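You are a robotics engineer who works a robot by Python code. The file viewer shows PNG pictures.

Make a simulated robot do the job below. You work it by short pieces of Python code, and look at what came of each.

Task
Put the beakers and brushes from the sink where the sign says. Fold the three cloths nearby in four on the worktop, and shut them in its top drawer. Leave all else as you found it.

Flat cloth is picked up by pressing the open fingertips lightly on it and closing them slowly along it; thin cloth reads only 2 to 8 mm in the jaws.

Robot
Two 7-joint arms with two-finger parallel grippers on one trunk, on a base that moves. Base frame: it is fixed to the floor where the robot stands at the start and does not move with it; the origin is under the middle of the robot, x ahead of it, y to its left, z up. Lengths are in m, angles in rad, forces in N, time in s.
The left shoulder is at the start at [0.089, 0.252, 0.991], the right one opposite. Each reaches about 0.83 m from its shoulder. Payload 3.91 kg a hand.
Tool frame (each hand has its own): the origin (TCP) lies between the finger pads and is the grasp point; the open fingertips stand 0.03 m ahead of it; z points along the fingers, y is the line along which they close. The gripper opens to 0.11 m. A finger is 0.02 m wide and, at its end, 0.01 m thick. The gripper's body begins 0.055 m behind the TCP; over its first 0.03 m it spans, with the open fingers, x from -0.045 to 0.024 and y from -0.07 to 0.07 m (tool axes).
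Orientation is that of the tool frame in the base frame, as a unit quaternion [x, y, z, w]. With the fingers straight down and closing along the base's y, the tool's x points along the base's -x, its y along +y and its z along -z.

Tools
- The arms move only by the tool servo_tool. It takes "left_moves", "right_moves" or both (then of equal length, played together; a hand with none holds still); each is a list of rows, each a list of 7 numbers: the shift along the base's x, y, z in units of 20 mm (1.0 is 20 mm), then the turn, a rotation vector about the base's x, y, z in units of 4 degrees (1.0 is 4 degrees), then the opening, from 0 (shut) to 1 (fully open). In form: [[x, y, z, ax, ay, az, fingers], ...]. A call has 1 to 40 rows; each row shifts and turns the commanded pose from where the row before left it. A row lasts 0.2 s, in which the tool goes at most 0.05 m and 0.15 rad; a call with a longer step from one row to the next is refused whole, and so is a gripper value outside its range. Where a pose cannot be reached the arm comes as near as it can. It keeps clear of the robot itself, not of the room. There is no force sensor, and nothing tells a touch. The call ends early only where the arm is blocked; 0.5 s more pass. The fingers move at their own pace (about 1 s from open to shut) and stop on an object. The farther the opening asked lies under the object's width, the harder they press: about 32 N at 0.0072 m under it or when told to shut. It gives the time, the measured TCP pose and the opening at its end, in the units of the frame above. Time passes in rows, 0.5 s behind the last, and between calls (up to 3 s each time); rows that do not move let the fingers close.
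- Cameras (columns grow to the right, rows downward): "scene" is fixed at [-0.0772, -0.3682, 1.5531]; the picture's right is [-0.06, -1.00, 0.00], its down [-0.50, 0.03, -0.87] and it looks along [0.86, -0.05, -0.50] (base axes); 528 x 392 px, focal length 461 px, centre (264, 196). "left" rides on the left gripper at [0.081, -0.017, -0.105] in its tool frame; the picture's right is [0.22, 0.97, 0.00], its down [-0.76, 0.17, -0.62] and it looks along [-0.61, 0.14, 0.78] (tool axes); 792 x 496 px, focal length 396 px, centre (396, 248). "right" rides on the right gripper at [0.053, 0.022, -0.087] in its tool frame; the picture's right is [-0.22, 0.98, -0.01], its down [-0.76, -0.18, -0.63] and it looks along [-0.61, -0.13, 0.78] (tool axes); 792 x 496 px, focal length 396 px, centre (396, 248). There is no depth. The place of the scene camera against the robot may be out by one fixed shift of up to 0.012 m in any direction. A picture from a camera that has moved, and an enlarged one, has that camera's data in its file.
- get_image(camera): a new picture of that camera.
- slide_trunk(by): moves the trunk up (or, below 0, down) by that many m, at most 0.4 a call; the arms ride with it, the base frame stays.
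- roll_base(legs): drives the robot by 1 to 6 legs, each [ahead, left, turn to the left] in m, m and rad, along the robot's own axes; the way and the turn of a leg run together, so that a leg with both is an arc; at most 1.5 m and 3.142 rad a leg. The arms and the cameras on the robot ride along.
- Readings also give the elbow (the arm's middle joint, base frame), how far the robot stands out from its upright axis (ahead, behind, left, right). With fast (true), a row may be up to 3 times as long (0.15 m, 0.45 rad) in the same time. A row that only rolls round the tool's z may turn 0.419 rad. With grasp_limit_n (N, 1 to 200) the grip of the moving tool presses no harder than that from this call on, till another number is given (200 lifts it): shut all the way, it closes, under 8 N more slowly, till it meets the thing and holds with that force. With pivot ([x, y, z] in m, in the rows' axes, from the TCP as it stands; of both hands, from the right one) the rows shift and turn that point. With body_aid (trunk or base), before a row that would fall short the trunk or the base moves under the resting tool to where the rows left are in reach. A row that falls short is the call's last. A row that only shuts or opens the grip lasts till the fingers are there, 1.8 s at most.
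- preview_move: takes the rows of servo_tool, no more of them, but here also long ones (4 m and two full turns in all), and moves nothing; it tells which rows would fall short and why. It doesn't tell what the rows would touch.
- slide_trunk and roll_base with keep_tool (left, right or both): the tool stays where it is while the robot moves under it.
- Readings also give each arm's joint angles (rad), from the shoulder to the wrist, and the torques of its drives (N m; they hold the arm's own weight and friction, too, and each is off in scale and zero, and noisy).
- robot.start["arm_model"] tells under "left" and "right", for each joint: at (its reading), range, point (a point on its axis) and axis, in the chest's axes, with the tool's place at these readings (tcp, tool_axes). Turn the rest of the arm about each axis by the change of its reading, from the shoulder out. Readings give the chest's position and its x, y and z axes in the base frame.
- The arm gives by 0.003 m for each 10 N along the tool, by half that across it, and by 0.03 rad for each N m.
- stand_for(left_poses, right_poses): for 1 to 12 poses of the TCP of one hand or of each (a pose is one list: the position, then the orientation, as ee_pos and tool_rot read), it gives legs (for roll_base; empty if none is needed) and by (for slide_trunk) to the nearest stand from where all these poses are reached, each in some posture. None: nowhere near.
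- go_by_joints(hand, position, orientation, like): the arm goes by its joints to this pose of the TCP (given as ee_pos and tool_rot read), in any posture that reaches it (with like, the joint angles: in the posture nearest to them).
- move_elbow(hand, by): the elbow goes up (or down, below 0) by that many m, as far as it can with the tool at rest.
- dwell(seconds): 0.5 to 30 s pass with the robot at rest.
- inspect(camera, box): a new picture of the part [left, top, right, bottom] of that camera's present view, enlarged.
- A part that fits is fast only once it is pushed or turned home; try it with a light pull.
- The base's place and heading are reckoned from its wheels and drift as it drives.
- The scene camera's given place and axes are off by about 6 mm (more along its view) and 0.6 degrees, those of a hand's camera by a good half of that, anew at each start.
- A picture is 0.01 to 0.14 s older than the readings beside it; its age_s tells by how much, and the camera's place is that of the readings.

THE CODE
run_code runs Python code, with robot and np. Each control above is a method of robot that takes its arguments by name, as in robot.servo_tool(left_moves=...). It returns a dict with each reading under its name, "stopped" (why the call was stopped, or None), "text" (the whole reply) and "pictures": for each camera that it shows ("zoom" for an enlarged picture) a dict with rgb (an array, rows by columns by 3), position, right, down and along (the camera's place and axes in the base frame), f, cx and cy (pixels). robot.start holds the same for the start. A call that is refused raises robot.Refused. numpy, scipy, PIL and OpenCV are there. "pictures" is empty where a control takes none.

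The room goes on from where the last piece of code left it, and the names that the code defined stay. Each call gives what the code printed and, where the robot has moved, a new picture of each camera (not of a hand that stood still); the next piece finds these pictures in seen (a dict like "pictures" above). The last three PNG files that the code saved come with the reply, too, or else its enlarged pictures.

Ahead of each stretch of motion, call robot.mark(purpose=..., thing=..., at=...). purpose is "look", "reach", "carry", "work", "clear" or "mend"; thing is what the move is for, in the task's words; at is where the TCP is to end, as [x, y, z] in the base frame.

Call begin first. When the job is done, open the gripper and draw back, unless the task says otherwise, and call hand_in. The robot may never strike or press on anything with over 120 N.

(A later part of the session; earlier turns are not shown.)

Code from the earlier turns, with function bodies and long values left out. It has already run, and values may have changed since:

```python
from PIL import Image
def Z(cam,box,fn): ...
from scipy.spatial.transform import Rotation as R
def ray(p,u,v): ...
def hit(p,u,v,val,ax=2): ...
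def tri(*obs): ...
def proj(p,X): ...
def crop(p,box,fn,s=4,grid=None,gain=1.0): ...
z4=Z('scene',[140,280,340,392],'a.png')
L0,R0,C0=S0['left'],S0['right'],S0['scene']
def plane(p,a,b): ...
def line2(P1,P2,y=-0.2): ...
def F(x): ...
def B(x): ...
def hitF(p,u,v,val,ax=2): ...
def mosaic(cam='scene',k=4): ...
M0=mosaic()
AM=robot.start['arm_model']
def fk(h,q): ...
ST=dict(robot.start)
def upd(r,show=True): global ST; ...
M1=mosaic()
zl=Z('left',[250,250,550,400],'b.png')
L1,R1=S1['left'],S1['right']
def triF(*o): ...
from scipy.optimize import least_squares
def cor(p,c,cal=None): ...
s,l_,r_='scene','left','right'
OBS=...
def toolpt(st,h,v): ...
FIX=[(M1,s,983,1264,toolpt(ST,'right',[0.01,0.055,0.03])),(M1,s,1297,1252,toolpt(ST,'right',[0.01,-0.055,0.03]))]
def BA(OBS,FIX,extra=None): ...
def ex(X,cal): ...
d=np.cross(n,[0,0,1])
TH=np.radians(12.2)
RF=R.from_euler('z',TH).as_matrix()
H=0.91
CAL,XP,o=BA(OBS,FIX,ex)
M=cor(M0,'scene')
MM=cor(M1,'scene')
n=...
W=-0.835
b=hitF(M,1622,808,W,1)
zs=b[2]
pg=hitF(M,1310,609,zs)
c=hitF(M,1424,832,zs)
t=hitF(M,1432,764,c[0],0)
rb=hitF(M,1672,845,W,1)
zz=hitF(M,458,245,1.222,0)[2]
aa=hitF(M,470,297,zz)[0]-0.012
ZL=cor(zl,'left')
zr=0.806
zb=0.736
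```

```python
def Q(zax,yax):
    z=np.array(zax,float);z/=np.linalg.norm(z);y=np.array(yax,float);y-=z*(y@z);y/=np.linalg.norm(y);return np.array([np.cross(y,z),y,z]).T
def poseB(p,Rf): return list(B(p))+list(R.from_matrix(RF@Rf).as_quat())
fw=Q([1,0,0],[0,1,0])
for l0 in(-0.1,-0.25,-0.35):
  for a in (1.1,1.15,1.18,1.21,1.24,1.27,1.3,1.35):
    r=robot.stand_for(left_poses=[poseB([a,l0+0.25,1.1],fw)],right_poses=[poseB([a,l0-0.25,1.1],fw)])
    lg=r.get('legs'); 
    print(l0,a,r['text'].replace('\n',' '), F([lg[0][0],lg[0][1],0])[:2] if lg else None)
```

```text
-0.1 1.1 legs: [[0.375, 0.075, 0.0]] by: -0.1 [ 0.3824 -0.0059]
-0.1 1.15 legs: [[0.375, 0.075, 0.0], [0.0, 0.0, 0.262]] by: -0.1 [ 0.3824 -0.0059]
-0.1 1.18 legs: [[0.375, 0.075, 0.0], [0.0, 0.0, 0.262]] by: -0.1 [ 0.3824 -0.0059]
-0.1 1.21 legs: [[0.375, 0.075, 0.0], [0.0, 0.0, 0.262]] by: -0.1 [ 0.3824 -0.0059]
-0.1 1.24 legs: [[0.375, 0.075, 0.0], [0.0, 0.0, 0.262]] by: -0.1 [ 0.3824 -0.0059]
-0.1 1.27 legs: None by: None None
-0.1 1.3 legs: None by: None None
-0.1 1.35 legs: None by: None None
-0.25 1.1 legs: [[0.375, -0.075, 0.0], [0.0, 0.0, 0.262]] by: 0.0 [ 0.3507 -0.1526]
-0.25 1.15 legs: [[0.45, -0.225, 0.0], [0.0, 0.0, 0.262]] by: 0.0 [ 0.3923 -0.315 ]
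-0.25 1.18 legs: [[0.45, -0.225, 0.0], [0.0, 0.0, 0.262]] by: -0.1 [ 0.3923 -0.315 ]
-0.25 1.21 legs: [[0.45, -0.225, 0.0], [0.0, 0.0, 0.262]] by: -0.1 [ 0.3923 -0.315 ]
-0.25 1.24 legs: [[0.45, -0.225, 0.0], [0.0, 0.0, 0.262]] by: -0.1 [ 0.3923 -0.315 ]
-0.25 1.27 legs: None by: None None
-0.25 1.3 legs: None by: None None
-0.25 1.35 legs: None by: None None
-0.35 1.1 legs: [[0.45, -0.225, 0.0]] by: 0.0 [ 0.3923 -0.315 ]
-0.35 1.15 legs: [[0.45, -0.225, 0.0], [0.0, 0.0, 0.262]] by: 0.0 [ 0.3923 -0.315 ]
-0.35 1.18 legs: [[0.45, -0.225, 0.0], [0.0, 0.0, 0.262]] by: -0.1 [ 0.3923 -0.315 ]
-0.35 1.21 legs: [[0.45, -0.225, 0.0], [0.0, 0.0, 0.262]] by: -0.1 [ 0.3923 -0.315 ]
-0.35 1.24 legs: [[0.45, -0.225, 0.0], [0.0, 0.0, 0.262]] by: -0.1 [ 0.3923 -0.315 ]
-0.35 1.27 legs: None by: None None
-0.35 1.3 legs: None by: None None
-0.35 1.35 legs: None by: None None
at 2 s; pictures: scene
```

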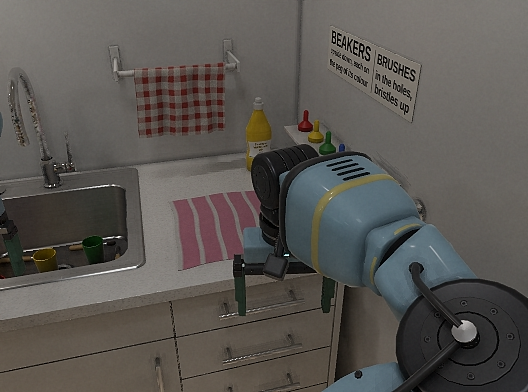

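```python
src=r'''
from scipy.spatial.transform import Slerp, RotationSpline
from scipy.interpolate import PchipInterpolator, CubicSpline
def hd(deg): return np.array([np.cos(np.radians(deg)),np.sin(np.radians(deg)),0.])
UP=np.array([0,0,1.])
def ZX(z,x):
    z=np.array(z,float);z/=np.linalg.norm(z);x=np.array(x,float);x=x-z*(x@z);x/=np.linalg.norm(x);return np.array([x,np.cross(z,x),z]).T
def rot(ax,deg): ax=np.array(ax,float);return R.from_rotvec(ax/np.linalg.norm(ax)*np.radians(deg)).as_matrix()
def down(camhead,tilt=0,tilthead=0):
    # fingers down, camera on side camhead; then fingers swung by tilt toward heading tilthead
    return rot(np.cross(hd(tilthead),UP),tilt)@ZX(-UP,hd(camhead))
def chestF(st=None):
    st=st or ST;return RF.T@np.array(st['chest position']),RF.T@np.array(st['chest axes']).T
def chest_at(a,l,head,cx=0.052,cz=1.1245,tilt=28.6):
    Rz=rot(UP,head);return np.array([a,l,0])+Rz@np.array([cx,0,cz]),Rz@rot([0,1,0],tilt)
def cur(h): return RF.T@np.array(ST[h+'_ee_pos']),RF.T@R.from_quat(ST[h+'_tool_rot']).as_matrix(),min(1,ST[h+'_opening']/0.11)
_AX={h:(np.array(AM[h]['point']),np.array(AM[h]['axis'])/np.linalg.norm(AM[h]['axis'],axis=1)[:,None],np.array(AM[h]['at']),np.array(AM[h]['range'])) for h in AM}
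def _rod(a,t):
    K=np.array([[0,-a[2],a[1]],[a[2],0,-a[0]],[-a[1],a[0],0]]);return np.eye(3)+np.sin(t)*K+(1-np.cos(t))*K@K
def fkF(h,q,ch):
    P,A,at,_=_AX[h];Rr=ch[1].copy();t=ch[0].copy();pts=[];axs=[]
    for i in range(7):
        pts.append(Rr@P[i]+t);axs.append(Rr@A[i]);Ri=_rod(A[i],q[i]-at[i]);t=t+Rr@(P[i]-Ri@P[i]);Rr=Rr@Ri
    return Rr@np.array(AM[h]['tcp'])+t,Rr@np.array(AM[h]['tool_axes']).T,np.array(pts),np.array(axs)
def ik(h,q,ch,p,Rt,n=25,elz=None):
    q=np.array(q,float);rg=_AX[h][3]
    for it in range(n):
        x,Rx,pts,axs=fkF(h,q,ch)
        e=np.r_[p-x,0.25*R.from_matrix(Rt@Rx.T).as_rotvec()]
        J=np.r_[np.cross(axs,x-pts).T,0.25*axs.T]
        if elz is not None:
            Je=np.zeros(7);Je[:3]=np.cross(axs[:3],pts[3]-pts[:3])[:,2];J=np.r_[J,0.2*Je[None]];e=np.r_[e,0.2*(elz-pts[3][2])]
        if np.linalg.norm(e)<1e-4:break
        w=np.ones(7)
        for _ in range(3):
            Jw=J*w;dq=w*(Jw.T@np.linalg.solve(Jw@Jw.T+1e-4*np.eye(len(e)),e))
            bad=((q+dq<rg[:,0]+.03)&(dq<0))|((q+dq>rg[:,1]-.03)&(dq>0))
            if not (bad&(w>0.1)).any():break
            w[bad]=0.02
        m=np.abs(dq).max();q=np.clip(q+dq*min(1,0.3/m if m>0 else 1),rg[:,0]+.01,rg[:,1]-.01)
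    x,Rx,pts,axs=fkF(h,q,ch)
    return q,np.linalg.norm(np.r_[p-x,0.25*R.from_matrix(Rt@Rx.T).as_rotvec()]),pts
def boxd(P,b):
    lo=np.array(b[0::2]);hi=np.array(b[1::2]);d=np.maximum(lo-P,P-hi);return np.linalg.norm(np.maximum(d,0),axis=1)+np.minimum(d.max(1),0)
def capd(P,c):
    a,b,r=np.array(c[0]),np.array(c[1]),c[2];t=np.clip((P-a)@(b-a)/((b-a)@(b-a)),0,1);return np.linalg.norm(P-a-t[:,None]*(b-a),axis=1)-r
def cyld(P,c):
    d=np.c_[np.hypot(P[:,0]-c[0],P[:,1]-c[1])-c[2],np.maximum(c[3]-P[:,2],P[:,2]-c[4])];return np.linalg.norm(np.maximum(d,0),axis=1)+np.minimum(d.max(1),0)
def handpts(h,w):
    P=[]
    for sg in(1,-1):
        for x in(-.01,.01):
            P+=[(x,sg*w/2,.03,0),(x,sg*(w/2+.01),.028,0),(x,sg*(w/2+.015),.005,0),(x,sg*(w/2+.015),-.02,0),(x,sg*w/2,0,0)]
        for x in(-.014,.014): P+=[(x,sg*(w/2+.017),-.043,0),(x,sg*(w/2+.017),-.07,0)]
    for x in(-.045,-.01,.024):
        for y in(-.056,-.028,0,.028,.056):
            for z in(-.055,-.085,-.11):P.append((x,y,z,0))
    c=np.array([0.081,-0.017,-0.105] if h=='left' else [0.053,0.022,-0.087]);al=np.array([-.61,.14 if h=='left' else -.13,.78])
    P+=[tuple(c-al*.012)+(.021,),(c[0]*.7,c[1],-.135,.012),(0,0,-.135,.04),(0,0,-.16,.04),(0,0,-.19,.048)]
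    return np.array(P)
def armpts(h,pts,p,Rt,w,held=None):
    hp=handpts(h,w)
    if held is not None: hp=np.r_[hp,held]
    P=[np.c_[hp[:,:3]@Rt.T+p,hp[:,3]]];lab=['hand']*len(hp)
    if pts is not None:
        for t in(.3,.55,.8):P.append([np.r_[pts[1]+(pts[3]-pts[1])*t,.06]]);lab.append('upper')
        P.append([np.r_[pts[3],.075]]);lab.append('elbow')
        for t,r in((0,.055),(.25,.06),(.5,.065),(.72,.062)):P.append([np.r_[pts[4]+(pts[5]-pts[4])*t,r]]);lab.append('fore')
    return np.concatenate(P),lab
def clear(P,lab,skip=()):
    out={}
    for n,(k,g) in ENV.items():
        if any(n.startswith(s) for s in skip):continue
        d={'b':boxd,'c':capd,'y':cyld}[k](P[:,:3],g)-P[:,3];i=d.argmin();out[n]=(d[i],lab[i])
    return out
def traj(start,wps,v=0.04,w=0.125,n=None,ease=True):
    # start=(p,R,open); wps list of (p,R,open); smooth path through the waypoints, sampled in rows
    P=np.array([start[0]]+[x[0] for x in wps],float);Rs=R.from_matrix([start[1]]+[x[1] for x in wps]);O=np.array([start[2]]+[x[2] for x in wps],float)
    seg=np.maximum(np.maximum(np.linalg.norm(np.diff(P,axis=0),axis=1)/v,(Rs[1:]*Rs[:-1].inv()).magnitude()/w),0.3)
    T=np.r_[0,np.cumsum(seg)];fp=PchipInterpolator(T,P)
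    qq=Rs.as_quat()
    for i in range(1,len(qq)):
        if qq[i]@qq[i-1]<0:qq[i]*=-1
    fq=PchipInterpolator(T,qq);fr=lambda t:R.from_quat(fq(t))
    tt=np.linspace(0,T[-1],400);pp=fp(tt);rr=fr(tt)
    c=np.r_[0,np.cumsum(np.maximum(np.maximum(np.linalg.norm(np.diff(pp,axis=0),axis=1)/v,(rr[1:]*rr[:-1].inv()).magnitude()/w),1e-6))]
    N=n or max(1,int(np.ceil(c[-1]+(1.4 if ease else 0))))
    sp=np.ones(N)
    if ease and N>=3: sp[0]=.55;sp[-1]=.35; sp[-2]=min(sp[-2],.75)
    t=np.interp(np.cumsum(sp)/sp.sum()*c[-1],c,tt)
    return [(p,r,float(o)) for p,r,o in zip(fp(t),fr(t).as_matrix(),np.interp(t,T,O))]
def pad(tr,n,start=None,front=False):
    return ([start]*(n-len(tr))+tr) if front else tr+[tr[-1] if tr else start]*(n-len(tr))
def rows(start,tr):
    out=[];p0,R0_=start[0],start[1]
    for p,Rt,o in tr:
        out.append([float(x) for x in np.r_[RF@(p-p0)/.02,RF@R.from_matrix(Rt@R0_.T).as_rotvec()/np.radians(4),np.clip(o,0,1)]]);p0,R0_=p,Rt
    return out
def sim(h,tr,q=None,ch=None,held=None,skip=(),w=None,show=True,thr=0.035):
    q=np.array(ST[h+'_joint angles'] if q is None else q);ch=ch or chestF();worst={};qs=[];err=0;Ps=[]
    for i,(p,Rt,o) in enumerate(tr):
        q,e,pts=ik(h,q,ch,p,Rt);qs.append(q);err=max(err,e)
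        P,lab=armpts(h,pts,p,Rt,o*.11 if w is None else w,held);Ps.append(P)
        for n,(d,lb) in clear(P,lab,skip).items():
            if n not in worst or d<worst[n][0]:worst[n]=(d,lb,i)
    qs=np.array(qs);rg=_AX[h][3];mg=np.minimum(qs-rg[:,0],rg[:,1]-qs).min(0)
    if show:print(h,len(tr),'rows err %.4f'%err,'q',q.round(2).tolist(),'elb',pts[3].round(2),'margin j%d %.2f'%(mg.argmin()+1,mg.min()),{n:(round(float(d),3),lb,i) for n,(d,lb,i) in worst.items() if d<thr})
    return q,Ps
def between(Pl,Pr):
    o=[(np.linalg.norm(a[:,None,:3]-b[None,:,:3],axis=2)-a[:,None,3]-b[None,:,3]).min() for a,b in zip(Pl,Pr)];return round(float(min(o)),3),int(np.argmin(o))
GRIP={'left':1.,'right':1.}
def now(h): p,Rt,o=cur(h);return (p,Rt,GRIP[h])
def play(left=None,right=None,dry=False,show=True,**kw):
    a={};n=max(len(left or []),len(right or []))
    for h,tr in(('left',left),('right',right)):
        if tr:a[h+'_moves']=rows(now(h),pad(tr,n))
    if dry:
        t=robot.preview_move(**{k:v[:40] for k,v in a.items()})['text'];print('preview',n,t);return t
    for i in range(0,n,40):
        r=upd(robot.servo_tool(**{k:v[i:i+40] for k,v in a.items()},**kw),show and i+40>=n)
        for h,tr in(('left',left),('right',right)):
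            if tr:GRIP[h]=pad(tr,n)[min(i+39,n-1)][2]
        if r['stopped']:print('STOPPED',r['text']);break
    for h,tr in(('left',left),('right',right)):
        if tr and show:print(' miss',h,((cur(h)[0]-tr[-1][0])*1000).round(1),round(np.degrees(R.from_matrix(cur(h)[1]@tr[-1][1].T).magnitude()),2))
    return r
def mark(purpose,thing,pF): robot.mark(purpose=purpose,thing=thing,at=[float(x) for x in B(pF)])
def legto(a,l,head):
    x,y,t=ST['robot x, y, heading'];d=B([a,l,0])[:2]-[x,y];dt=np.radians(head)+TH-t
    return d,t,dt
'''
open('lib.py','w').write(src);exec(src)
ENV={'front':('b',[.60,.73,-.765,.25,0,.912]),'backtop':('b',[1.11,1.23,-.765,.25,0,.912]),'righttop':('b',[.6,1.23,-.765,-.263,0,.912]),'lefttop':('b',[.6,1.23,.14,.25,0,.912]),'floor':('b',[.6,1.2,-.3,.2,0,.736]),
'wallB':('b',[1.225,2,-2,2,0,3]),'wallR':('b',[-2,2,-2,-.835,0,3]),'shelf':('b',[.555,1.025,-.835,-.724,1.06,1.07]),'block':('b',[.56,.70,-.825,-.727,1.07,1.11]),
'railR':('b',[0,.53,-.835,-.755,1.06,1.09]),'towel':('b',[0.05,.38,-.8,-.75,.83,1.09]),'railB':('b',[1.06,1.22,-.61,-.28,1.22,1.26]),'check':('b',[1.06,1.1,-.57,-.32,1.06,1.26]),'bottle':('y',[1.10,-.667,.035,.91,1.125]),
'tap1':('c',[(.967,-.058,1.115),(.967,-.058,1.18),.016]),'tap2':('c',[(.967,-.058,1.18),(1.0,-.058,1.24),.014]),'tap3':('c',[(1.0,-.058,1.24),(1.1,-.058,1.26),.014]),'tap4':('c',[(1.165,-.058,.91),(1.165,-.058,1.2),.025]),'tap5':('c',[(1.16,-.125,.95),(1.16,-.125,1.07),.02])}
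BK={'red':[.866,.072],'yellow':[.956,-.035],'green':[.983,-.156],'blue':[.82,-.041]}
PEG={'red':[.988,-.773],'yellow':[.908,-.774],'green':[.827,-.774],'blue':[.746,-.774]}
for c in BK: ENV['bk_'+c]=('y',BK[c]+[.029,.736,.806]);ENV['peg_'+c]=('y',PEG[c]+[.012,1.07,1.126])
for h in('left','right'):
    x,Rx,pts,_=fkF(h,ST[h+'_joint angles'],chestF());print(x-cur(h)[0],pts[3]-F(ST[h+'_elbow']))
ch1=chest_at(.365,-.14,-5)
def relocate(pose,ch_from,ch_to):
    Rr=ch_to[1]@ch_from[1].T;return (ch_to[0]+Rr@(pose[0]-ch_from[0]),Rr@pose[1],pose[2])
sl=relocate(now('left'),chestF(),ch1);sr=relocate(now('right'),chestF(),ch1);print(sl[0],sr[0])
look=(np.array([.83,.03,1.02]),down(-115,8,0),.75)
ql,_=sim('left',traj(sl,[look]),ch=ch1,skip=('tap',))
d=hd(-60);HO=np.array([.80,-.36,1.09])  # beaker base centre at handover
RLh=ZX(d,hd(-150));pLh=HO-d*.07
RRh=down(-60,-45,-60);pRh=HO-d*.013
rw=(pRh-RRh[:,2]*.07,RRh,.75)
qr,_=sim('right',traj(sr,[rw]),ch=ch1)
for c,yaw in(('red',-95),('yellow',-150),('green',-150),('blue',-100)):
    print(c)
    g=np.r_[BK[c],.806];Rg=down(yaw)
    q,_=sim('left',traj(look,[(g+[0,0,.05],Rg,.7),(g,Rg,.7)]),q=ql,ch=ch1,skip=('bk_'+c,))
    q,_=sim('left',traj((g,Rg,.5),[(np.array([min(g[0],.86),g[1],.93]),Rg,.5),(np.array([.8,-.1,1.05]),Slerp([0,1],R.from_matrix([Rg,RLh]))(.4).as_matrix(),.5),(pLh,RLh,.5)]),q=q,ch=ch1,skip=('bk_'+c,))
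    Rp=down(-60,45,-60);pp=np.r_[PEG[c],1.07+.057]
    q,_=sim('right',traj((pRh,RRh,.45),[(pp+[0,0,.075],Rp,.45),(pp,Rp,.45)]),q=qr,ch=ch1,skip=('peg_'+c,))
```

```text
[-0.00014436 -0.00022614  0.00026286] [ 2.35340836e-04 -5.73397713e-04  4.61907579e-05]
[ 3.40602701e-05 -1.32842812e-04  4.17930331e-04] [ 0.00023435 -0.00044319  0.00011638]
[ 0.90832914 -0.12439785  1.09514276] [ 0.74919892 -0.59833157  1.10142435]
left 12 rows err 0.0001 q [2.02, 0.84, -1.21, 2.11, -1.57, 1.84, -0.67] elb [0.72 0.31 1.11] margin j6 0.06 {}
right 20 rows err 0.0000 q [-0.45, 2.35, 1.1, 1.49, 2.78, -1.6, -1.56] elb [ 0.6  -0.63  1.25] margin j5 0.08 {}
red
left 8 rows err 0.0000 q [1.66, 0.89, -1.4, 1.87, -1.86, 1.5, -0.6] elb [0.69 0.32 1.03] margin j6 0.19 {'lefttop': (0.018, 'hand', 5)}
left 20 rows err 0.0191 q [0.81, -0.29, -0.68, 2.28, -2.85, 1.15, -1.71] elb [ 0.56 -0.02  0.82] margin j5 0.01 {'front': (-0.078, 'elbow', 17), 'lefttop': (-0.057, 'elbow', 17), 'floor': (0.02, 'elbow', 19)}
right 16 rows err 0.0000 q [-0.41, 2.42, 0.7, 1.01, 1.46, -1.15, -1.95] elb [ 0.61 -0.62  1.26] margin j2 0.07 {'wallR': (0.021, 'hand', 13), 'shelf': (0.029, 'hand', 15), 'peg_yellow': (0.024, 'hand', 15)}
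yellow
left 9 rows err 0.0000 q [1.76, 0.47, -1.44, 1.38, -1.84, 1.51, -1.64] elb [0.76 0.2  1.02] margin j6 0.18 {'tap1': (-0.017, 'hand', 4), 'tap2': (0.02, 'hand', 4)}
left 19 rows err 0.0086 q [0.84, -0.26, -0.69, 2.28, -2.85, 1.13, -1.66] elb [ 0.58 -0.01  0.82] margin j5 0.01 {'front': (-0.08, 'elbow', 16), 'lefttop': (-0.057, 'elbow', 16), 'floor': (0.017, 'elbow', 18), 'tap1': (0.024, 'hand', 2)}
right 16 rows err 0.0000 q [-0.18, 2.16, 0.68, 1.43, 1.27, -1.29, -1.83] elb [ 0.53 -0.68  1.25] margin j5 0.16 {'wallR': (0.02, 'hand', 13), 'shelf': (0.029, 'hand', 15), 'peg_red': (0.025, 'hand', 15), 'peg_green': (0.023, 'hand', 15)}
green
left 11 rows err 0.0000 q [1.81, 0.08, -1.47, 0.92, -1.83, 1.48, -1.68] elb [0.78 0.07 1.03] margin j6 0.17 {'righttop': (0.026, 'hand', 10), 'tap1': (-0.034, 'fore', 6), 'tap2': (-0.006, 'fore', 5)}
left 19 rows err 0.0084 q [0.83, -0.27, -0.68, 2.28, -2.85, 1.14, -1.69] elb [ 0.57 -0.01  0.82] margin j5 0.01 {'front': (-0.091, 'elbow', 16), 'righttop': (0.031, 'hand', 0), 'lefttop': (-0.06, 'elbow', 16), 'floor': (0.017, 'elbow', 17), 'tap1': (0.026, 'fore', 2)}
right 16 rows err 0.0000 q [0.02, 1.88, 0.69, 1.74, 1.12, -1.5, -1.84] elb [ 0.46 -0.71  1.21] margin j5 0.17 {'wallR': (0.02, 'hand', 13), 'shelf': (0.029, 'hand', 15), 'peg_yellow': (0.026, 'hand', 15), 'peg_blue': (0.023, 'hand', 15)}
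blue
left 8 rows err 0.0000 q [1.68, 0.64, -1.47, 1.95, -1.91, 1.56, -0.36] elb [0.74 0.26 1.01] margin j6 0.18 {'front': (0.023, 'elbow', 7), 'lefttop': (0.022, 'elbow', 7)}
left 19 rows err 0.0097 q [0.84, -0.26, -0.69, 2.28, -2.85, 1.14, -1.67] elb [ 0.57 -0.01  0.82] margin j5 0.01 {'front': (-0.112, 'elbow', 16), 'lefttop': (-0.024, 'elbow', 16), 'floor': (0.017, 'elbow', 18)}
right 16 rows err 0.0000 q [0.21, 1.57, 0.76, 1.99, 0.98, -1.77, -1.98] elb [ 0.41 -0.73  1.13] margin j6 0.13 {'wallR': (0.02, 'hand', 13), 'shelf': (0.029, 'hand', 15), 'block': (0.012, 'hand', 15), 'railR': (-0.03, 'elbow', 15), 'towel': (-0.023, 'elbow', 15), 'peg_green': (0.026, 'hand', 15)}
at 2 s; pictures: none, as the robot has not moved
```

```python
s0=robot.start
for h in('left','right'):
    q=np.array(s0[h+'_joint angles']);c0=chestF(s0);c1=chestF()
    p0=F(s0[h+'_ee_pos']);p1,Rt,_=cur(h)
    for t in np.linspace(0,1,11)[1:]:
        ch=(c0[0]+(c1[0]-c0[0])*t,Slerp([0,1],R.from_matrix([c0[1],c1[1]]))(t).as_matrix())
        q,e,pts=ik(h,q,ch,p0+(p1-p0)*t,Rt)
    print(h,q.round(3),ST[h+'_joint angles'])
ch1=chest_at(.365,-.15,-5)
sl=relocate(now('left'),chestF(),ch1);sr=relocate(now('right'),chestF(),ch1)
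look=(np.array([.83,.03,1.02]),down(-115,8,0),.75)
ql,_,pts=ik('left',sim('left',traj(sl,[look]),ch=ch1,skip=('tap',))[0],ch1,*look[:2],n=60,elz=1.22);print(ql.round(2),pts[3])
for head,pit,HO in((-90,0,[.88,-.47,1.08]),(-90,15,[.88,-.47,1.07]),(-100,10,[.86,-.47,1.08]),(-90,25,[.88,-.45,1.06])):
  print('=====',head,pit)
  HO=np.array(HO);d=hd(head)*np.cos(np.radians(pit))-UP*np.sin(np.radians(pit))
  RLh=ZX(d,hd(head-90));pLh=HO-d*.07
  RRh=down(head,-45-pit,head);pRh=HO-d*.013
  rw=(pRh-RRh[:,2]*.07,RRh,.75)
  qr,_=sim('right',traj(sr,[rw]),ch=ch1)
  for c,yaw in(('red',-100),('green',-180),('blue',-100)):
    g=np.r_[BK[c],.806];Rg=down(yaw)
    q,_=sim('left',traj(look,[(g+[0,0,.05],Rg,.7),(g,Rg,.7)]),q=ql,ch=ch1,skip=('bk_'+c,'tap'))
    q,_=sim('left',traj((g,Rg,.5),[(np.array([min(g[0],.86),g[1],.93]),Rg,.5),(np.array([.85,-.2,1.04]),Slerp([0,1],R.from_matrix([Rg,RLh]))(.4).as_matrix(),.5),(pLh,RLh,.5)]),q=q,ch=ch1,skip=('bk_'+c,))
    ph=-65 if c=='red' else -90
    Rp=down(ph,45,ph);pp=np.r_[PEG[c],1.07+.057]
    q,_=sim('right',traj((pRh,RRh,.45),[(pp+[0,0,.075],Rp,.45),(pp,Rp,.45)]),q=qr,ch=ch1,skip=('peg_','shelf'),thr=.02)
```

```text
left [ 2.254  0.272 -1.318  1.364 -1.448  1.898 -2.   ] [2.199, 0.255, -1.23, 1.363, -1.515, 1.958, -1.995]
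right [ 0.279  2.085  0.408  1.863  2.101 -1.557  0.453] [0.29, 2.096, 0.389, 1.862, 2.11, -1.545, 0.445]
left 12 rows err 0.0001 q [2.02, 0.87, -1.2, 2.12, -1.56, 1.84, -0.69] elb [0.71 0.31 1.11] margin j6 0.06 {}
[ 2.57  0.88 -1.86  2.12 -1.38  1.46 -0.73] [0.6850775  0.31477234 1.21972854]
===== -90 0
right 16 rows err 0.0000 q [-0.42, 2.21, 0.99, 1.31, 2.71, -1.47, -1.39] elb [ 0.57 -0.67  1.23] margin j5 0.15 {}
left 8 rows err 0.0000 q [2.17, 0.86, -2.08, 1.88, -1.64, 1.14, -0.64] elb [0.71 0.31 1.12] margin j4 0.41 {'lefttop': (0.014, 'hand', 5)}
left 22 rows err 0.0001 q [2.2, 0.12, -1.85, 1.43, -2.13, -0.32, -0.87] elb [0.79 0.08 1.15] margin j4 0.48 {'lefttop': (0.014, 'hand', 0)}
right 17 rows err 0.0000 q [-0.44, 2.44, 0.74, 0.99, 1.43, -1.24, -1.87] elb [ 0.62 -0.62  1.26] margin j2 0.03 {}
left 13 rows err 0.0000 q [2.0, 0.09, -1.88, 0.96, -1.45, 1.28, -2.19] elb [0.79 0.07 1.08] margin j1 0.41 {}
left 19 rows err 0.0001 q [1.7, 0.09, -1.16, 1.43, -1.22, 0.4, -2.32] elb [0.77 0.07 1.  ] margin j2 0.49 {'front': (0.026, 'elbow', 18), 'tap1': (0.008, 'fore', 1)}
right 16 rows err 0.0001 q [-0.01, 2.26, 0.42, 1.56, 1.4, -1.58, -1.34] elb [ 0.52 -0.67  1.29] margin j2 0.22 {}
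left 8 rows err 0.0000 q [2.16, 0.59, -2.06, 1.96, -1.67, 1.14, -0.28] elb [0.76 0.23 1.13] margin j4 0.40 {'front': (0.031, 'hand', 5)}
left 21 rows err 0.0001 q [2.25, 0.1, -1.93, 1.43, -1.99, -0.37, -0.95] elb [0.79 0.07 1.16] margin j4 0.48 {'front': (0.031, 'hand', 0)}
right 16 rows err 0.0001 q [0.26, 1.98, 0.38, 1.86, 1.23, -1.8, -1.34] elb [ 0.45 -0.71  1.25] margin j6 0.16 {'block': (0.009, 'hand', 15)}
===== -90 15
right 17 rows err 0.0000 q [-0.67, 2.11, 1.22, 1.28, 2.8, -1.49, -1.46] elb [ 0.57 -0.69  1.18] margin j5 0.06 {'block': (0.004, 'elbow', 15), 'peg_blue': (0.033, 'fore', 16)}
left 8 rows err 0.0000 q [2.17, 0.86, -2.08, 1.88, -1.64, 1.14, -0.64] elb [0.71 0.31 1.12] margin j4 0.41 {'lefttop': (0.014, 'hand', 5)}
left 21 rows err 0.0001 q [1.95, 0.1, -1.34, 1.4, -1.29, 0.5, -2.01] elb [0.79 0.07 1.08] margin j2 0.50 {'lefttop': (0.014, 'hand', 0)}
right 19 rows err 0.0000 q [-0.45, 2.44, 0.76, 0.99, 1.42, -1.24, -1.87] elb [ 0.62 -0.63  1.25] margin j2 0.03 {'block': (0.007, 'elbow', 0)}
left 13 rows err 0.0000 q [2.0, 0.09, -1.88, 0.96, -1.45, 1.28, -2.19] elb [0.79 0.07 1.08] margin j1 0.41 {}
left 17 rows err 0.0001 q [1.94, 0.1, -1.33, 1.4, -1.31, 0.51, -2.0] elb [0.79 0.07 1.08] margin j2 0.50 {'tap1': (0.009, 'fore', 1)}
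right 18 rows err 0.0001 q [-0.13, 2.14, 0.67, 1.56, 1.25, -1.72, -1.37] elb [ 0.52 -0.69  1.26] margin j5 0.12 {'block': (0.006, 'elbow', 0)}
left 8 rows err 0.0000 q [2.16, 0.59, -2.06, 1.96, -1.67, 1.14, -0.28] elb [0.76 0.23 1.13] margin j4 0.40 {'front': (0.031, 'hand', 5)}
left 20 rows err 0.0001 q [1.94, 0.1, -1.33, 1.4, -1.31, 0.51, -2.01] elb [0.79 0.07 1.08] margin j4 0.48 {'front': (0.031, 'hand', 0)}
right 18 rows err 0.0001 q [0.1, 1.88, 0.64, 1.86, 1.13, -1.92, -1.39] elb [ 0.45 -0.72  1.21] margin j6 0.03 {'block': (0.005, 'elbow', 0)}
===== -100 10
right 16 rows err 0.0000 q [-0.33, 2.02, 0.9, 1.54, 2.78, -1.27, -1.31] elb [ 0.52 -0.71  1.21] margin j5 0.08 {}
left 8 rows err 0.0000 q [2.17, 0.86, -2.08, 1.88, -1.64, 1.14, -0.64] elb [0.71 0.31 1.12] margin j4 0.41 {'lefttop': (0.014, 'hand', 5)}
left 22 rows err 0.0001 q [1.81, 0.03, -1.14, 1.3, -1.11, 0.71, -2.38] elb [0.78 0.05 1.04] margin j2 0.44 {'lefttop': (0.014, 'hand', 0)}
right 18 rows err 0.0000 q [-0.43, 2.45, 0.73, 0.99, 1.44, -1.23, -1.87] elb [ 0.62 -0.62  1.26] margin j2 0.03 {}
left 13 rows err 0.0000 q [2.0, 0.09, -1.88, 0.96, -1.45, 1.28, -2.19] elb [0.79 0.07 1.08] margin j1 0.41 {}
left 18 rows err 0.0001 q [1.83, 0.05, -1.18, 1.3, -1.06, 0.68, -2.4] elb [0.78 0.05 1.05] margin j2 0.45 {'tap1': (0.009, 'fore', 1), 'tap2': (0.025, 'fore', 13)}
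right 18 rows err 0.0000 q [0.02, 2.3, 0.36, 1.56, 1.44, -1.53, -1.33] elb [ 0.52 -0.66  1.3 ] margin j5 0.13 {}
left 8 rows err 0.0000 q [2.16, 0.59, -2.06, 1.96, -1.67, 1.14, -0.28] elb [0.76 0.23 1.13] margin j4 0.40 {'front': (0.031, 'hand', 5)}
left 21 rows err 0.0001 q [1.8, 0.03, -1.13, 1.3, -1.12, 0.71, -2.38] elb [0.78 0.05 1.04] margin j2 0.43 {'front': (0.031, 'hand', 0), 'tap1': (0.031, 'fore', 18)}
right 18 rows err 0.0000 q [0.3, 2.03, 0.31, 1.86, 1.27, -1.75, -1.32] elb [ 0.44 -0.71  1.26] margin j5 0.14 {'block': (0.009, 'hand', 17)}
===== -90 25
right 18 rows err 0.0000 q [-0.97, 2.07, 1.54, 1.31, 2.81, -1.45, -1.45] elb [ 0.57 -0.7   1.13] margin j5 0.05 {'shelf': (-0.008, 'elbow', 17), 'block': (-0.041, 'elbow', 15), 'railR': (-0.006, 'elbow', 15), 'peg_green': (0.013, 'fore', 17), 'peg_blue': (0.001, 'fore', 17)}
left 8 rows err 0.0000 q [2.17, 0.86, -2.08, 1.88, -1.64, 1.14, -0.64] elb [0.71 0.31 1.12] margin j4 0.41 {'lefttop': (0.014, 'hand', 5)}
left 21 rows err 0.0001 q [2.05, 0.12, -1.37, 1.4, -1.32, 0.66, -1.9] elb [0.79 0.08 1.11] margin j1 0.50 {'lefttop': (0.014, 'hand', 0)}
right 20 rows err 0.0000 q [-0.53, 2.39, 0.97, 0.99, 1.27, -1.33, -1.89] elb [ 0.62 -0.64  1.23] margin j2 0.07 {'block': (-0.033, 'elbow', 0), 'railR': (0.019, 'elbow', 0)}
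left 13 rows err 0.0000 q [2.0, 0.09, -1.88, 0.96, -1.45, 1.28, -2.19] elb [0.79 0.07 1.08] margin j1 0.41 {}
left 16 rows err 0.0001 q [2.05, 0.12, -1.38, 1.4, -1.32, 0.65, -1.9] elb [0.79 0.08 1.11] margin j2 0.52 {'tap1': (0.011, 'fore', 1)}
right 20 rows err 0.0001 q [-0.32, 2.05, 0.97, 1.56, 1.12, -1.85, -1.42] elb [ 0.53 -0.7   1.22] margin j6 0.04 {'block': (-0.036, 'elbow', 0), 'railR': (0.013, 'elbow', 0)}
left 8 rows err 0.0000 q [2.16, 0.59, -2.06, 1.96, -1.67, 1.14, -0.28] elb [0.76 0.23 1.13] margin j4 0.40 {'front': (0.031, 'hand', 5)}
left 19 rows err 0.0001 q [2.04, 0.12, -1.36, 1.4, -1.33, 0.67, -1.9] elb [0.79 0.07 1.11] margin j4 0.48 {'front': (0.031, 'hand', 0)}
right 20 rows err 0.0001 q [0.1, 1.88, 0.63, 1.86, 1.13, -1.92, -1.39] elb [ 0.45 -0.72  1.21] margin j6 0.03 {'block': (-0.037, 'elbow', 0), 'railR': (0.01, 'elbow', 0)}
at 2 s; pictures: none, as the robot has not moved
```

```python
def leg(a,l,head):
    d,t,dt=legto(a,l,head);Rz=np.array([[np.cos(t),-np.sin(t)],[np.sin(t),np.cos(t)]])
    V=np.eye(2) if abs(dt)<1e-6 else np.array([[np.sin(dt),-(1-np.cos(dt))],[1-np.cos(dt),np.sin(dt)]])/dt
    return [float(x) for x in np.r_[np.linalg.solve(Rz@V,d),dt]]
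head,pit,HO=-100,5,np.array([.85,-.46,1.09])
dH=hd(head)*np.cos(np.radians(pit))-UP*np.sin(np.radians(pit))
RLh=ZX(dH,hd(head-90));pLh=HO-dH*.07
RRh=down(head,-45-pit,head);pRh=HO-dH*.009
rw=(pRh-RRh[:,2]*.07+dH*.03,RRh,.72)
look=(np.array([.83,.04,1.03]),down(-110,10,0),.72)
c0=chestF()
tl=traj(now('left'),[relocate(look,ch1,c0)]);tr=traj(now('right'),[relocate(rw,ch1,c0)])
tl=traj(now('left'),[relocate(look,ch1,c0)],n=len(tr))
ql,Pl=sim('left',tl);qr,Pr=sim('right',tr);print(between(Pl,Pr))
if 'every row' in play(tl,tr,dry=True):
    mark('reach','beakers in the sink',tl[-1][0]);play(tl,tr)
```

```text
left 15 rows err 0.0000 q [2.03, 0.9, -1.19, 2.14, -1.57, 1.84, -0.62] elb [0.39 0.42 1.12] margin j6 0.05 {}
right 15 rows err 0.0000 q [-0.23, 2.0, 0.86, 1.54, 2.7, -1.34, -1.26] elb [ 0.07 -0.57  1.22] margin j5 0.16 {}
(0.359, 0)
preview 15 every row is in reach
t 5.7 stopped None
left F [0.4837 0.1299 1.0304] z [ 0.18 -0.02 -0.98] y [-0.88  0.45 -0.16] open 0.08 q [2.31, 0.93, -1.52, 2.14, -1.49, 1.66, -0.62] elb [0.38 0.43 1.17]
right F [ 0.4197 -0.4386  1.1337] z [ 0.22  0.73 -0.64] y [-0.96  0.29  0.  ] open 0.0795 q [-0.25, 2.0, 0.87, 1.54, 2.7, -1.34, -1.26] elb [ 0.07 -0.57  1.22]
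base F [-0.0017 -0.0008] -12.5 chest [ 0.0494 -0.0106  1.1257] tilt 28.6 out [0.56, 0.3, 0.57, 0.61] [-0.38, 0.134]
 miss left [-0.  -0.6  0.7] 0.47
 miss right [0.8 0.6 0.9] 0.23
at 6 s; pictures: scene, right, left
```

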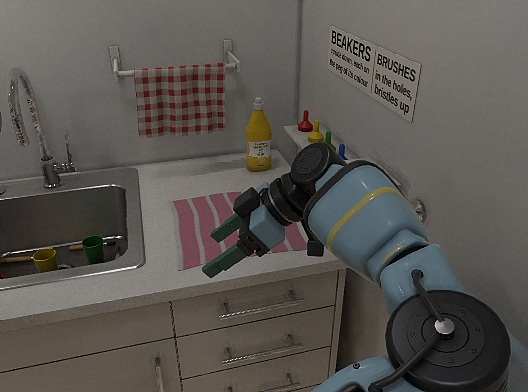

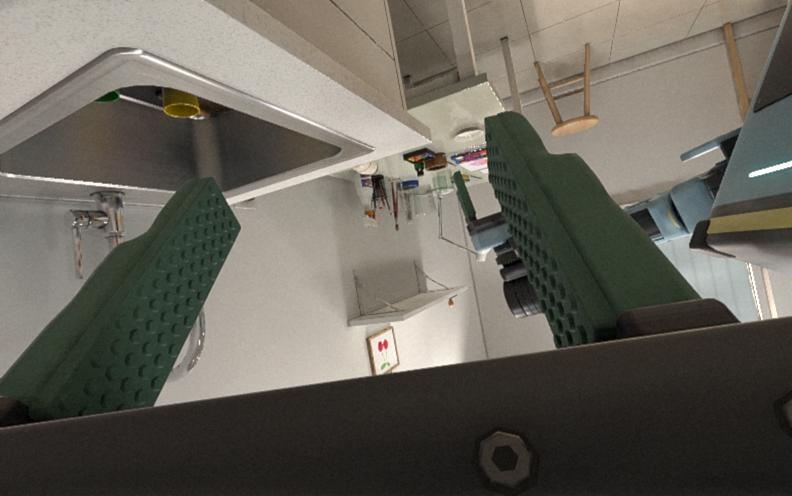

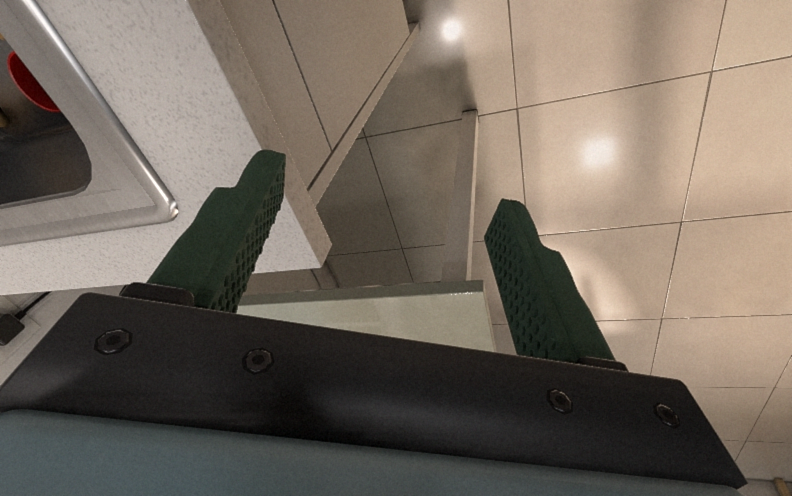

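```python
S2={k:dict(v) for k,v in seen.items()}
def Zr(cam,box,fn,flip=False,s=1.5):
    p=robot.inspect(camera=cam,box=box)['pictures']['zoom'];im=Image.fromarray(p['rgb'])
    if s!=1: im=im.resize((int(im.width*s),int(im.height*s)),Image.LANCZOS)
    if flip: im=im.rotate(180)
    im.save(fn);return p
Zr('right',[290,60,620,380],'a.png',True)
zt=Zr('right',[40,170,280,400],'b.png',False,1)
print({k:v for k,v in zt.items() if k in('f','cx','cy')})
R2=cor(S2['right'],'right')
print(proj(cor(zt,'right'),B([.967,-.058,1.115])),proj(cor(zt,'right'),B([1.1645,-.057,.912])))
M2=mosaic(); crop(M2,(780,560,1500,1160),'c.png',2,40,1.4)
```

```text
{'f': 853.5, 'cx': 854.0, 'cy': 168.2}
[409.62508243 236.96756018] [225.24030003  41.32291342]
at 6 s; pictures: a.png, b.png, c.png
```

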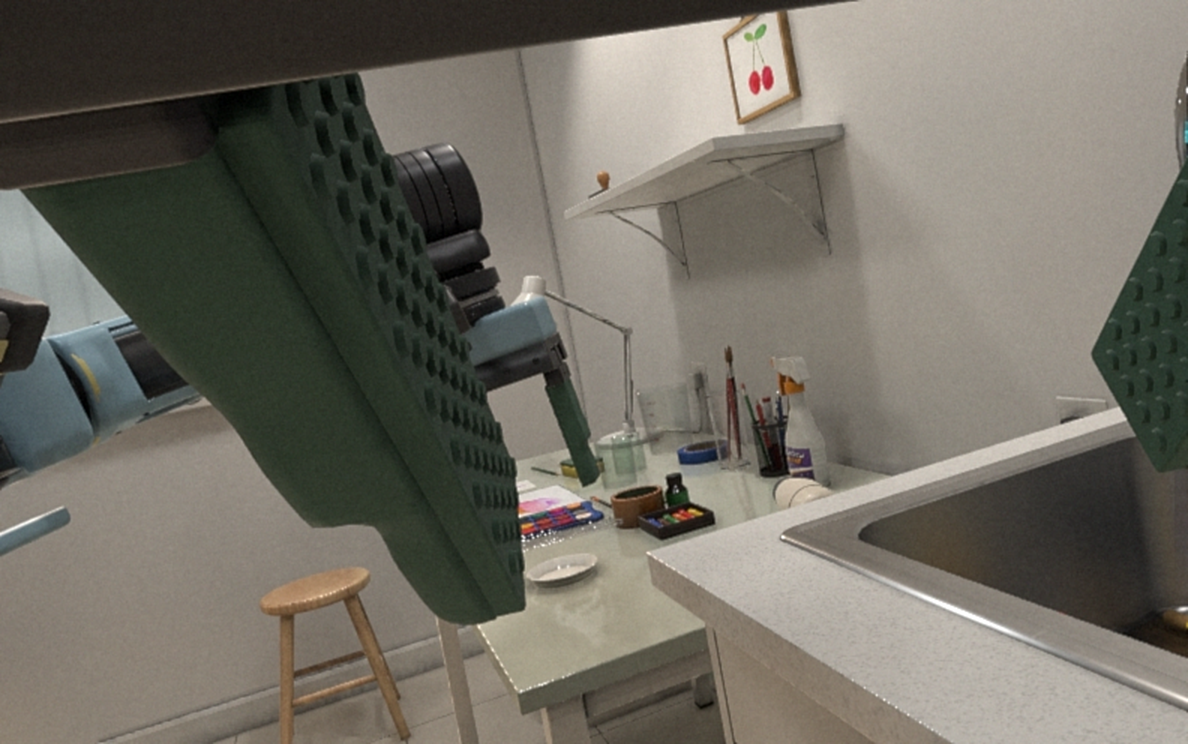

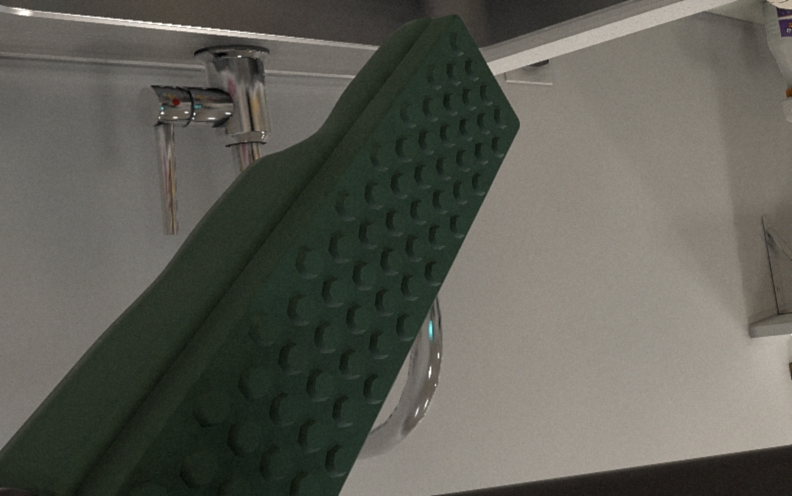

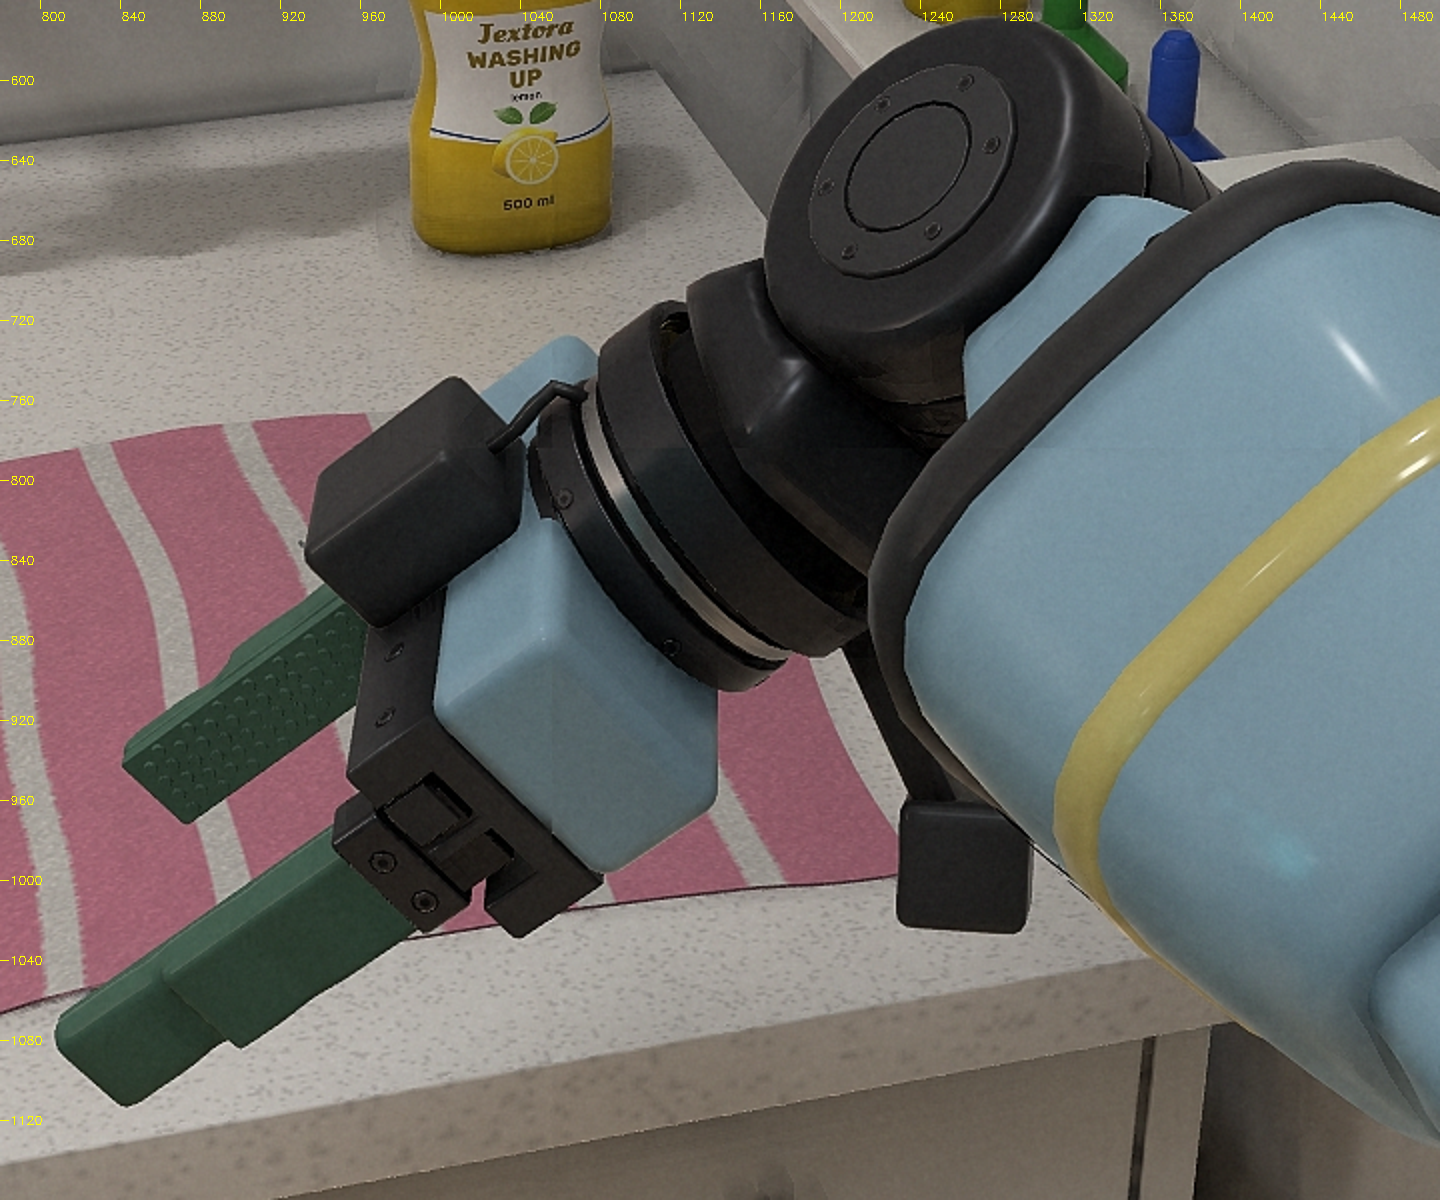

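```python
ST2=dict(ST)
def tips(st,h):
    w=st[h+'_opening'];return [toolpt(st,h,[x,sg*w/2,.03]) for sg in(-1,1) for x in(.01,-.01)]
for h in('left','right'):
    print(h,[proj(S2[h],X).round(1).tolist() for X in tips(ST,h)],[proj(cor(S2[h],h),X).round(1).tolist() for X in tips(ST,h)])
print([proj(cor(M2,'scene'),X).round(1).tolist() for X in tips(ST,'right')])
def two(p,b1,b2,fn,s=5,gain=2.0):
    crop(p,b1,'_1.png',s,10,gain);crop(p,b2,'_2.png',s,10,gain)
    a=Image.open('_1.png');b=Image.open('_2.png');im=Image.new('RGB',(a.width+b.width,max(a.height,b.height)));im.paste(a,(0,0));im.paste(b,(a.width,0));im.save(fn)
two(S2['left'],(230,135,350,275),(460,185,560,285),'a.png')
two(S2['right'],(160,160,270,270),(410,90,550,200),'b.png')
```

```text
left [[293.2, 145.5], [289.9, 192.5], [501.2, 188.5], [483.0, 229.3]] [[290.8, 152.1], [288.1, 198.7], [499.2, 192.7], [481.5, 233.3]]
right [[207.4, 168.5], [238.5, 221.9], [473.1, 109.1], [479.8, 173.1]] [[208.6, 172.9], [239.4, 226.2], [475.9, 115.0], [482.1, 178.9]]
[[879.0, 974.7], [845.7, 943.4], [854.6, 1099.7], [817.6, 1066.5]]
at 6 s; pictures: _1.png, _2.png, b.png
```

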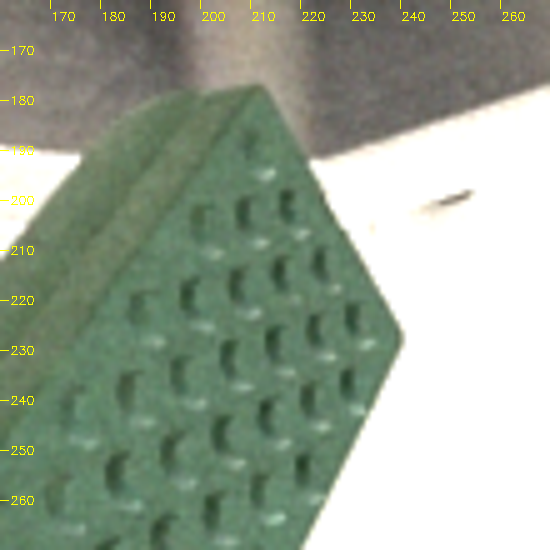

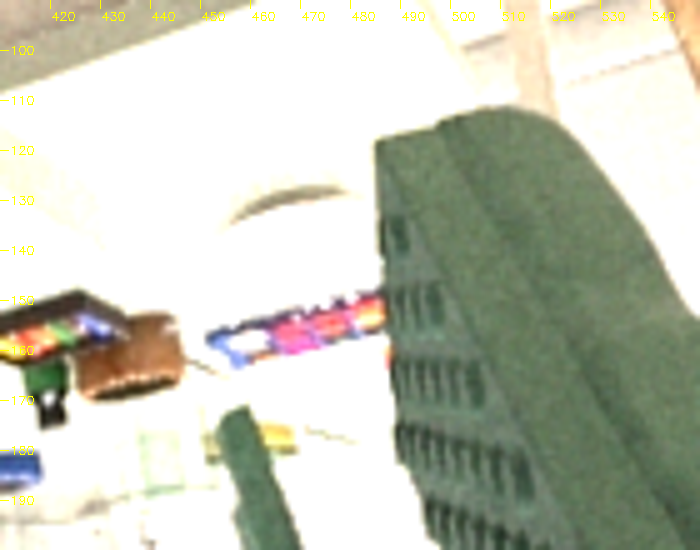

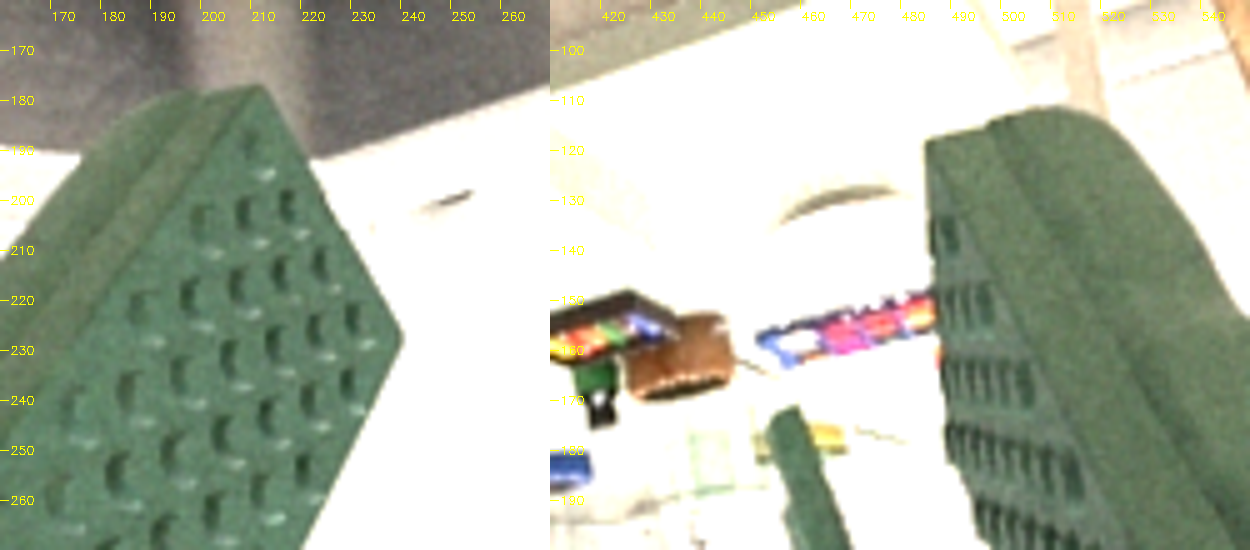

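```python
def two(p,b1,b2,fn,s=5,gain=2.0):
    crop(p,b1,'/tmp/_1.png',s,10,gain);crop(p,b2,'/tmp/_2.png',s,10,gain)
    a=Image.open('/tmp/_1.png');b=Image.open('/tmp/_2.png');im=Image.new('RGB',(a.width+b.width,max(a.height,b.height)));im.paste(a,(0,0));im.paste(b,(a.width,0));im.save(fn)
two(S2['left'],(230,135,330,245),(460,185,560,285),'a.png',6,1.5)
def BA(OBS,FIX,extra=None):
    names=list(OBS);X0=np.array([tri(*[(p,u,v) for p,c,u,v in OBS[n]])[0] for n in names]);cs=['scene','left','right']
    def res(x):
        cal={c:x[6*i:6*i+6] for i,c in enumerate(cs)};X=x[18:].reshape(-1,3);out=[]
        for n,Xi in zip(names,X):
            for p,c,u,v in OBS[n]:
                q=cor(p,c,cal);d=np.linalg.norm(Xi-q['position']);out+=list((proj(q,Xi)-[u,v])/p['f']*d/0.0015)
        for p,c,u,v,Xi in FIX:
            q=cor(p,c,cal);d=np.linalg.norm(Xi-q['position']);out+=list((proj(q,Xi)-[u,v])/p['f']*d/(0.003 if c=='scene' else 0.0007))
        for c in cs:
            k=1 if c=='scene' else 0.55
            out+=list(cal[c][:3]/(0.008*k))+list(cal[c][3:]/(0.008 if c=='scene' else 0.003))
        if extra: out+=extra(dict(zip(names,X)),cal)
        return np.array(out)
    o=least_squares(res,np.r_[np.zeros(18),X0.ravel()],loss='soft_l1')
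    return {c:o.x[6*i:6*i+6] for i,c in enumerate(cs)},dict(zip(names,o.x[18:].reshape(-1,3))),o
FIX=FIX[:2]
def addtips(p,c,st,h,px):
    for X,u in zip(tips(st,h),px):
        if u:FIX.append((p,c,u[0],u[1],X))
addtips(M2,'scene',ST,'right',[(873,971),(841,942),None,None])
addtips(S2['right'],'right',ST,'right',[(212.3,176.5),(240.5,228),(485,118),(489,181)])
addtips(R0,'right',s0,'right',[(197.7,173),(225.3,220),(550,95),(549,157)])
addtips(L0,'left',s0,'left',[(245.5,156),(245.5,201),(535,215),(516,254)])
addtips(S2['left'],'left',ST,'left',[(286,155),(284,199),(502,199),(484,237)])
OBS['wtFL']=[(L1,l_,760,168),(S2['left'],l_,332,243),(S2['right'],r_,432,140)]
OBS['tapbase']=[(M0,s,213,733),(zt,r_,232,51)]
OBS['levertop']=[(M0,s,264,530),(zt,r_,171,234)]
CAL,XP,o=BA(OBS,FIX,ex)
print({c:(np.degrees(v[:3]).round(2),v[3:].round(4)) for c,v in CAL.items()},o.cost)
for n in ('h1L','h1R','pinkFL','yellow','bRj','wtFL','tapbase','levertop'): print(n,F(XP[n]),[(c[0],np.round((proj(cor(p,c),XP[n])-[u,v])/p['f']*1000,1).tolist()) for p,c,u,v in OBS[n]])
print([(c[0],(proj(cor(p,c),X)-[u,v]).round(1).tolist()) for p,c,u,v,X in FIX])
```

```text
{'scene': (array([ 0.24, -0.2 ,  0.18]), array([0.    , 0.0025, 0.0023])), 'left': (array([ 0.01, -0.3 ,  0.5 ]), array([ 0.0016, -0.004 ,  0.0041])), 'right': (array([ 0.19, -0.02, -0.03]), array([-0.0016, -0.0024,  0.0018]))} 48.99659848538073
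h1L [ 0.6053 -0.4447  0.8025] [('s', [-0.6, -0.3]), ('l', [0.0, 1.0]), ('r', [-0.4, -0.4])]
h1R [ 0.6051 -0.6455  0.8026] [('s', [-0.7, 0.2]), ('r', [1.1, -0.4])]
pinkFL [ 0.659  -0.3692  0.9088] [('s', [-0.1, 0.5]), ('l', [-0.3, 0.8])]
yellow [ 0.955  -0.0369  0.8049] [('s', [-0.1, 0.7]), ('l', [-0.5, 1.5])]
bRj [ 0.9917 -0.2169  0.7431] [('s', [-0.1, 1.2]), ('l', [-0.4, 2.1])]
wtFL [0.5904 0.2227 0.9217] [('l', [-1.3, -6.7]), ('l', [-42.2, 52.5]), ('r', [0.3, -0.2])]
tapbase [ 1.139 -0.065  0.923] [('s', [0.2, -0.7]), ('r', [0.4, -0.8])]
levertop [ 1.1382 -0.1317  1.0753] [('s', [0.7, -2.9]), ('r', [0.8, -1.8])]
[('s', [2.8, 0.4]), ('s', [-6.7, 1.6]), ('s', [3.7, 0.9]), ('s', [2.2, -1.4]), ('r', [-2.0, 0.3]), ('r', [0.9, 2.1]), ('r', [-4.5, -0.8]), ('r', [-2.5, 0.4]), ('r', [-0.4, -1.2]), ('r', [2.1, 2.0]), ('r', [1.9, -1.9]), ('r', [1.7, 0.1]), ('l', [0.0, -0.2]), ('l', [1.1, 2.0]), ('l', [0.6, -4.0]), ('l', [-0.7, -3.9]), ('l', [0.9, 0.1]), ('l', [0.6, 3.6]), ('l', [-0.4, -2.4]), ('l', [-0.7, 0.9])]
at 6 s; pictures: _1.png, _2.png, a.png
```

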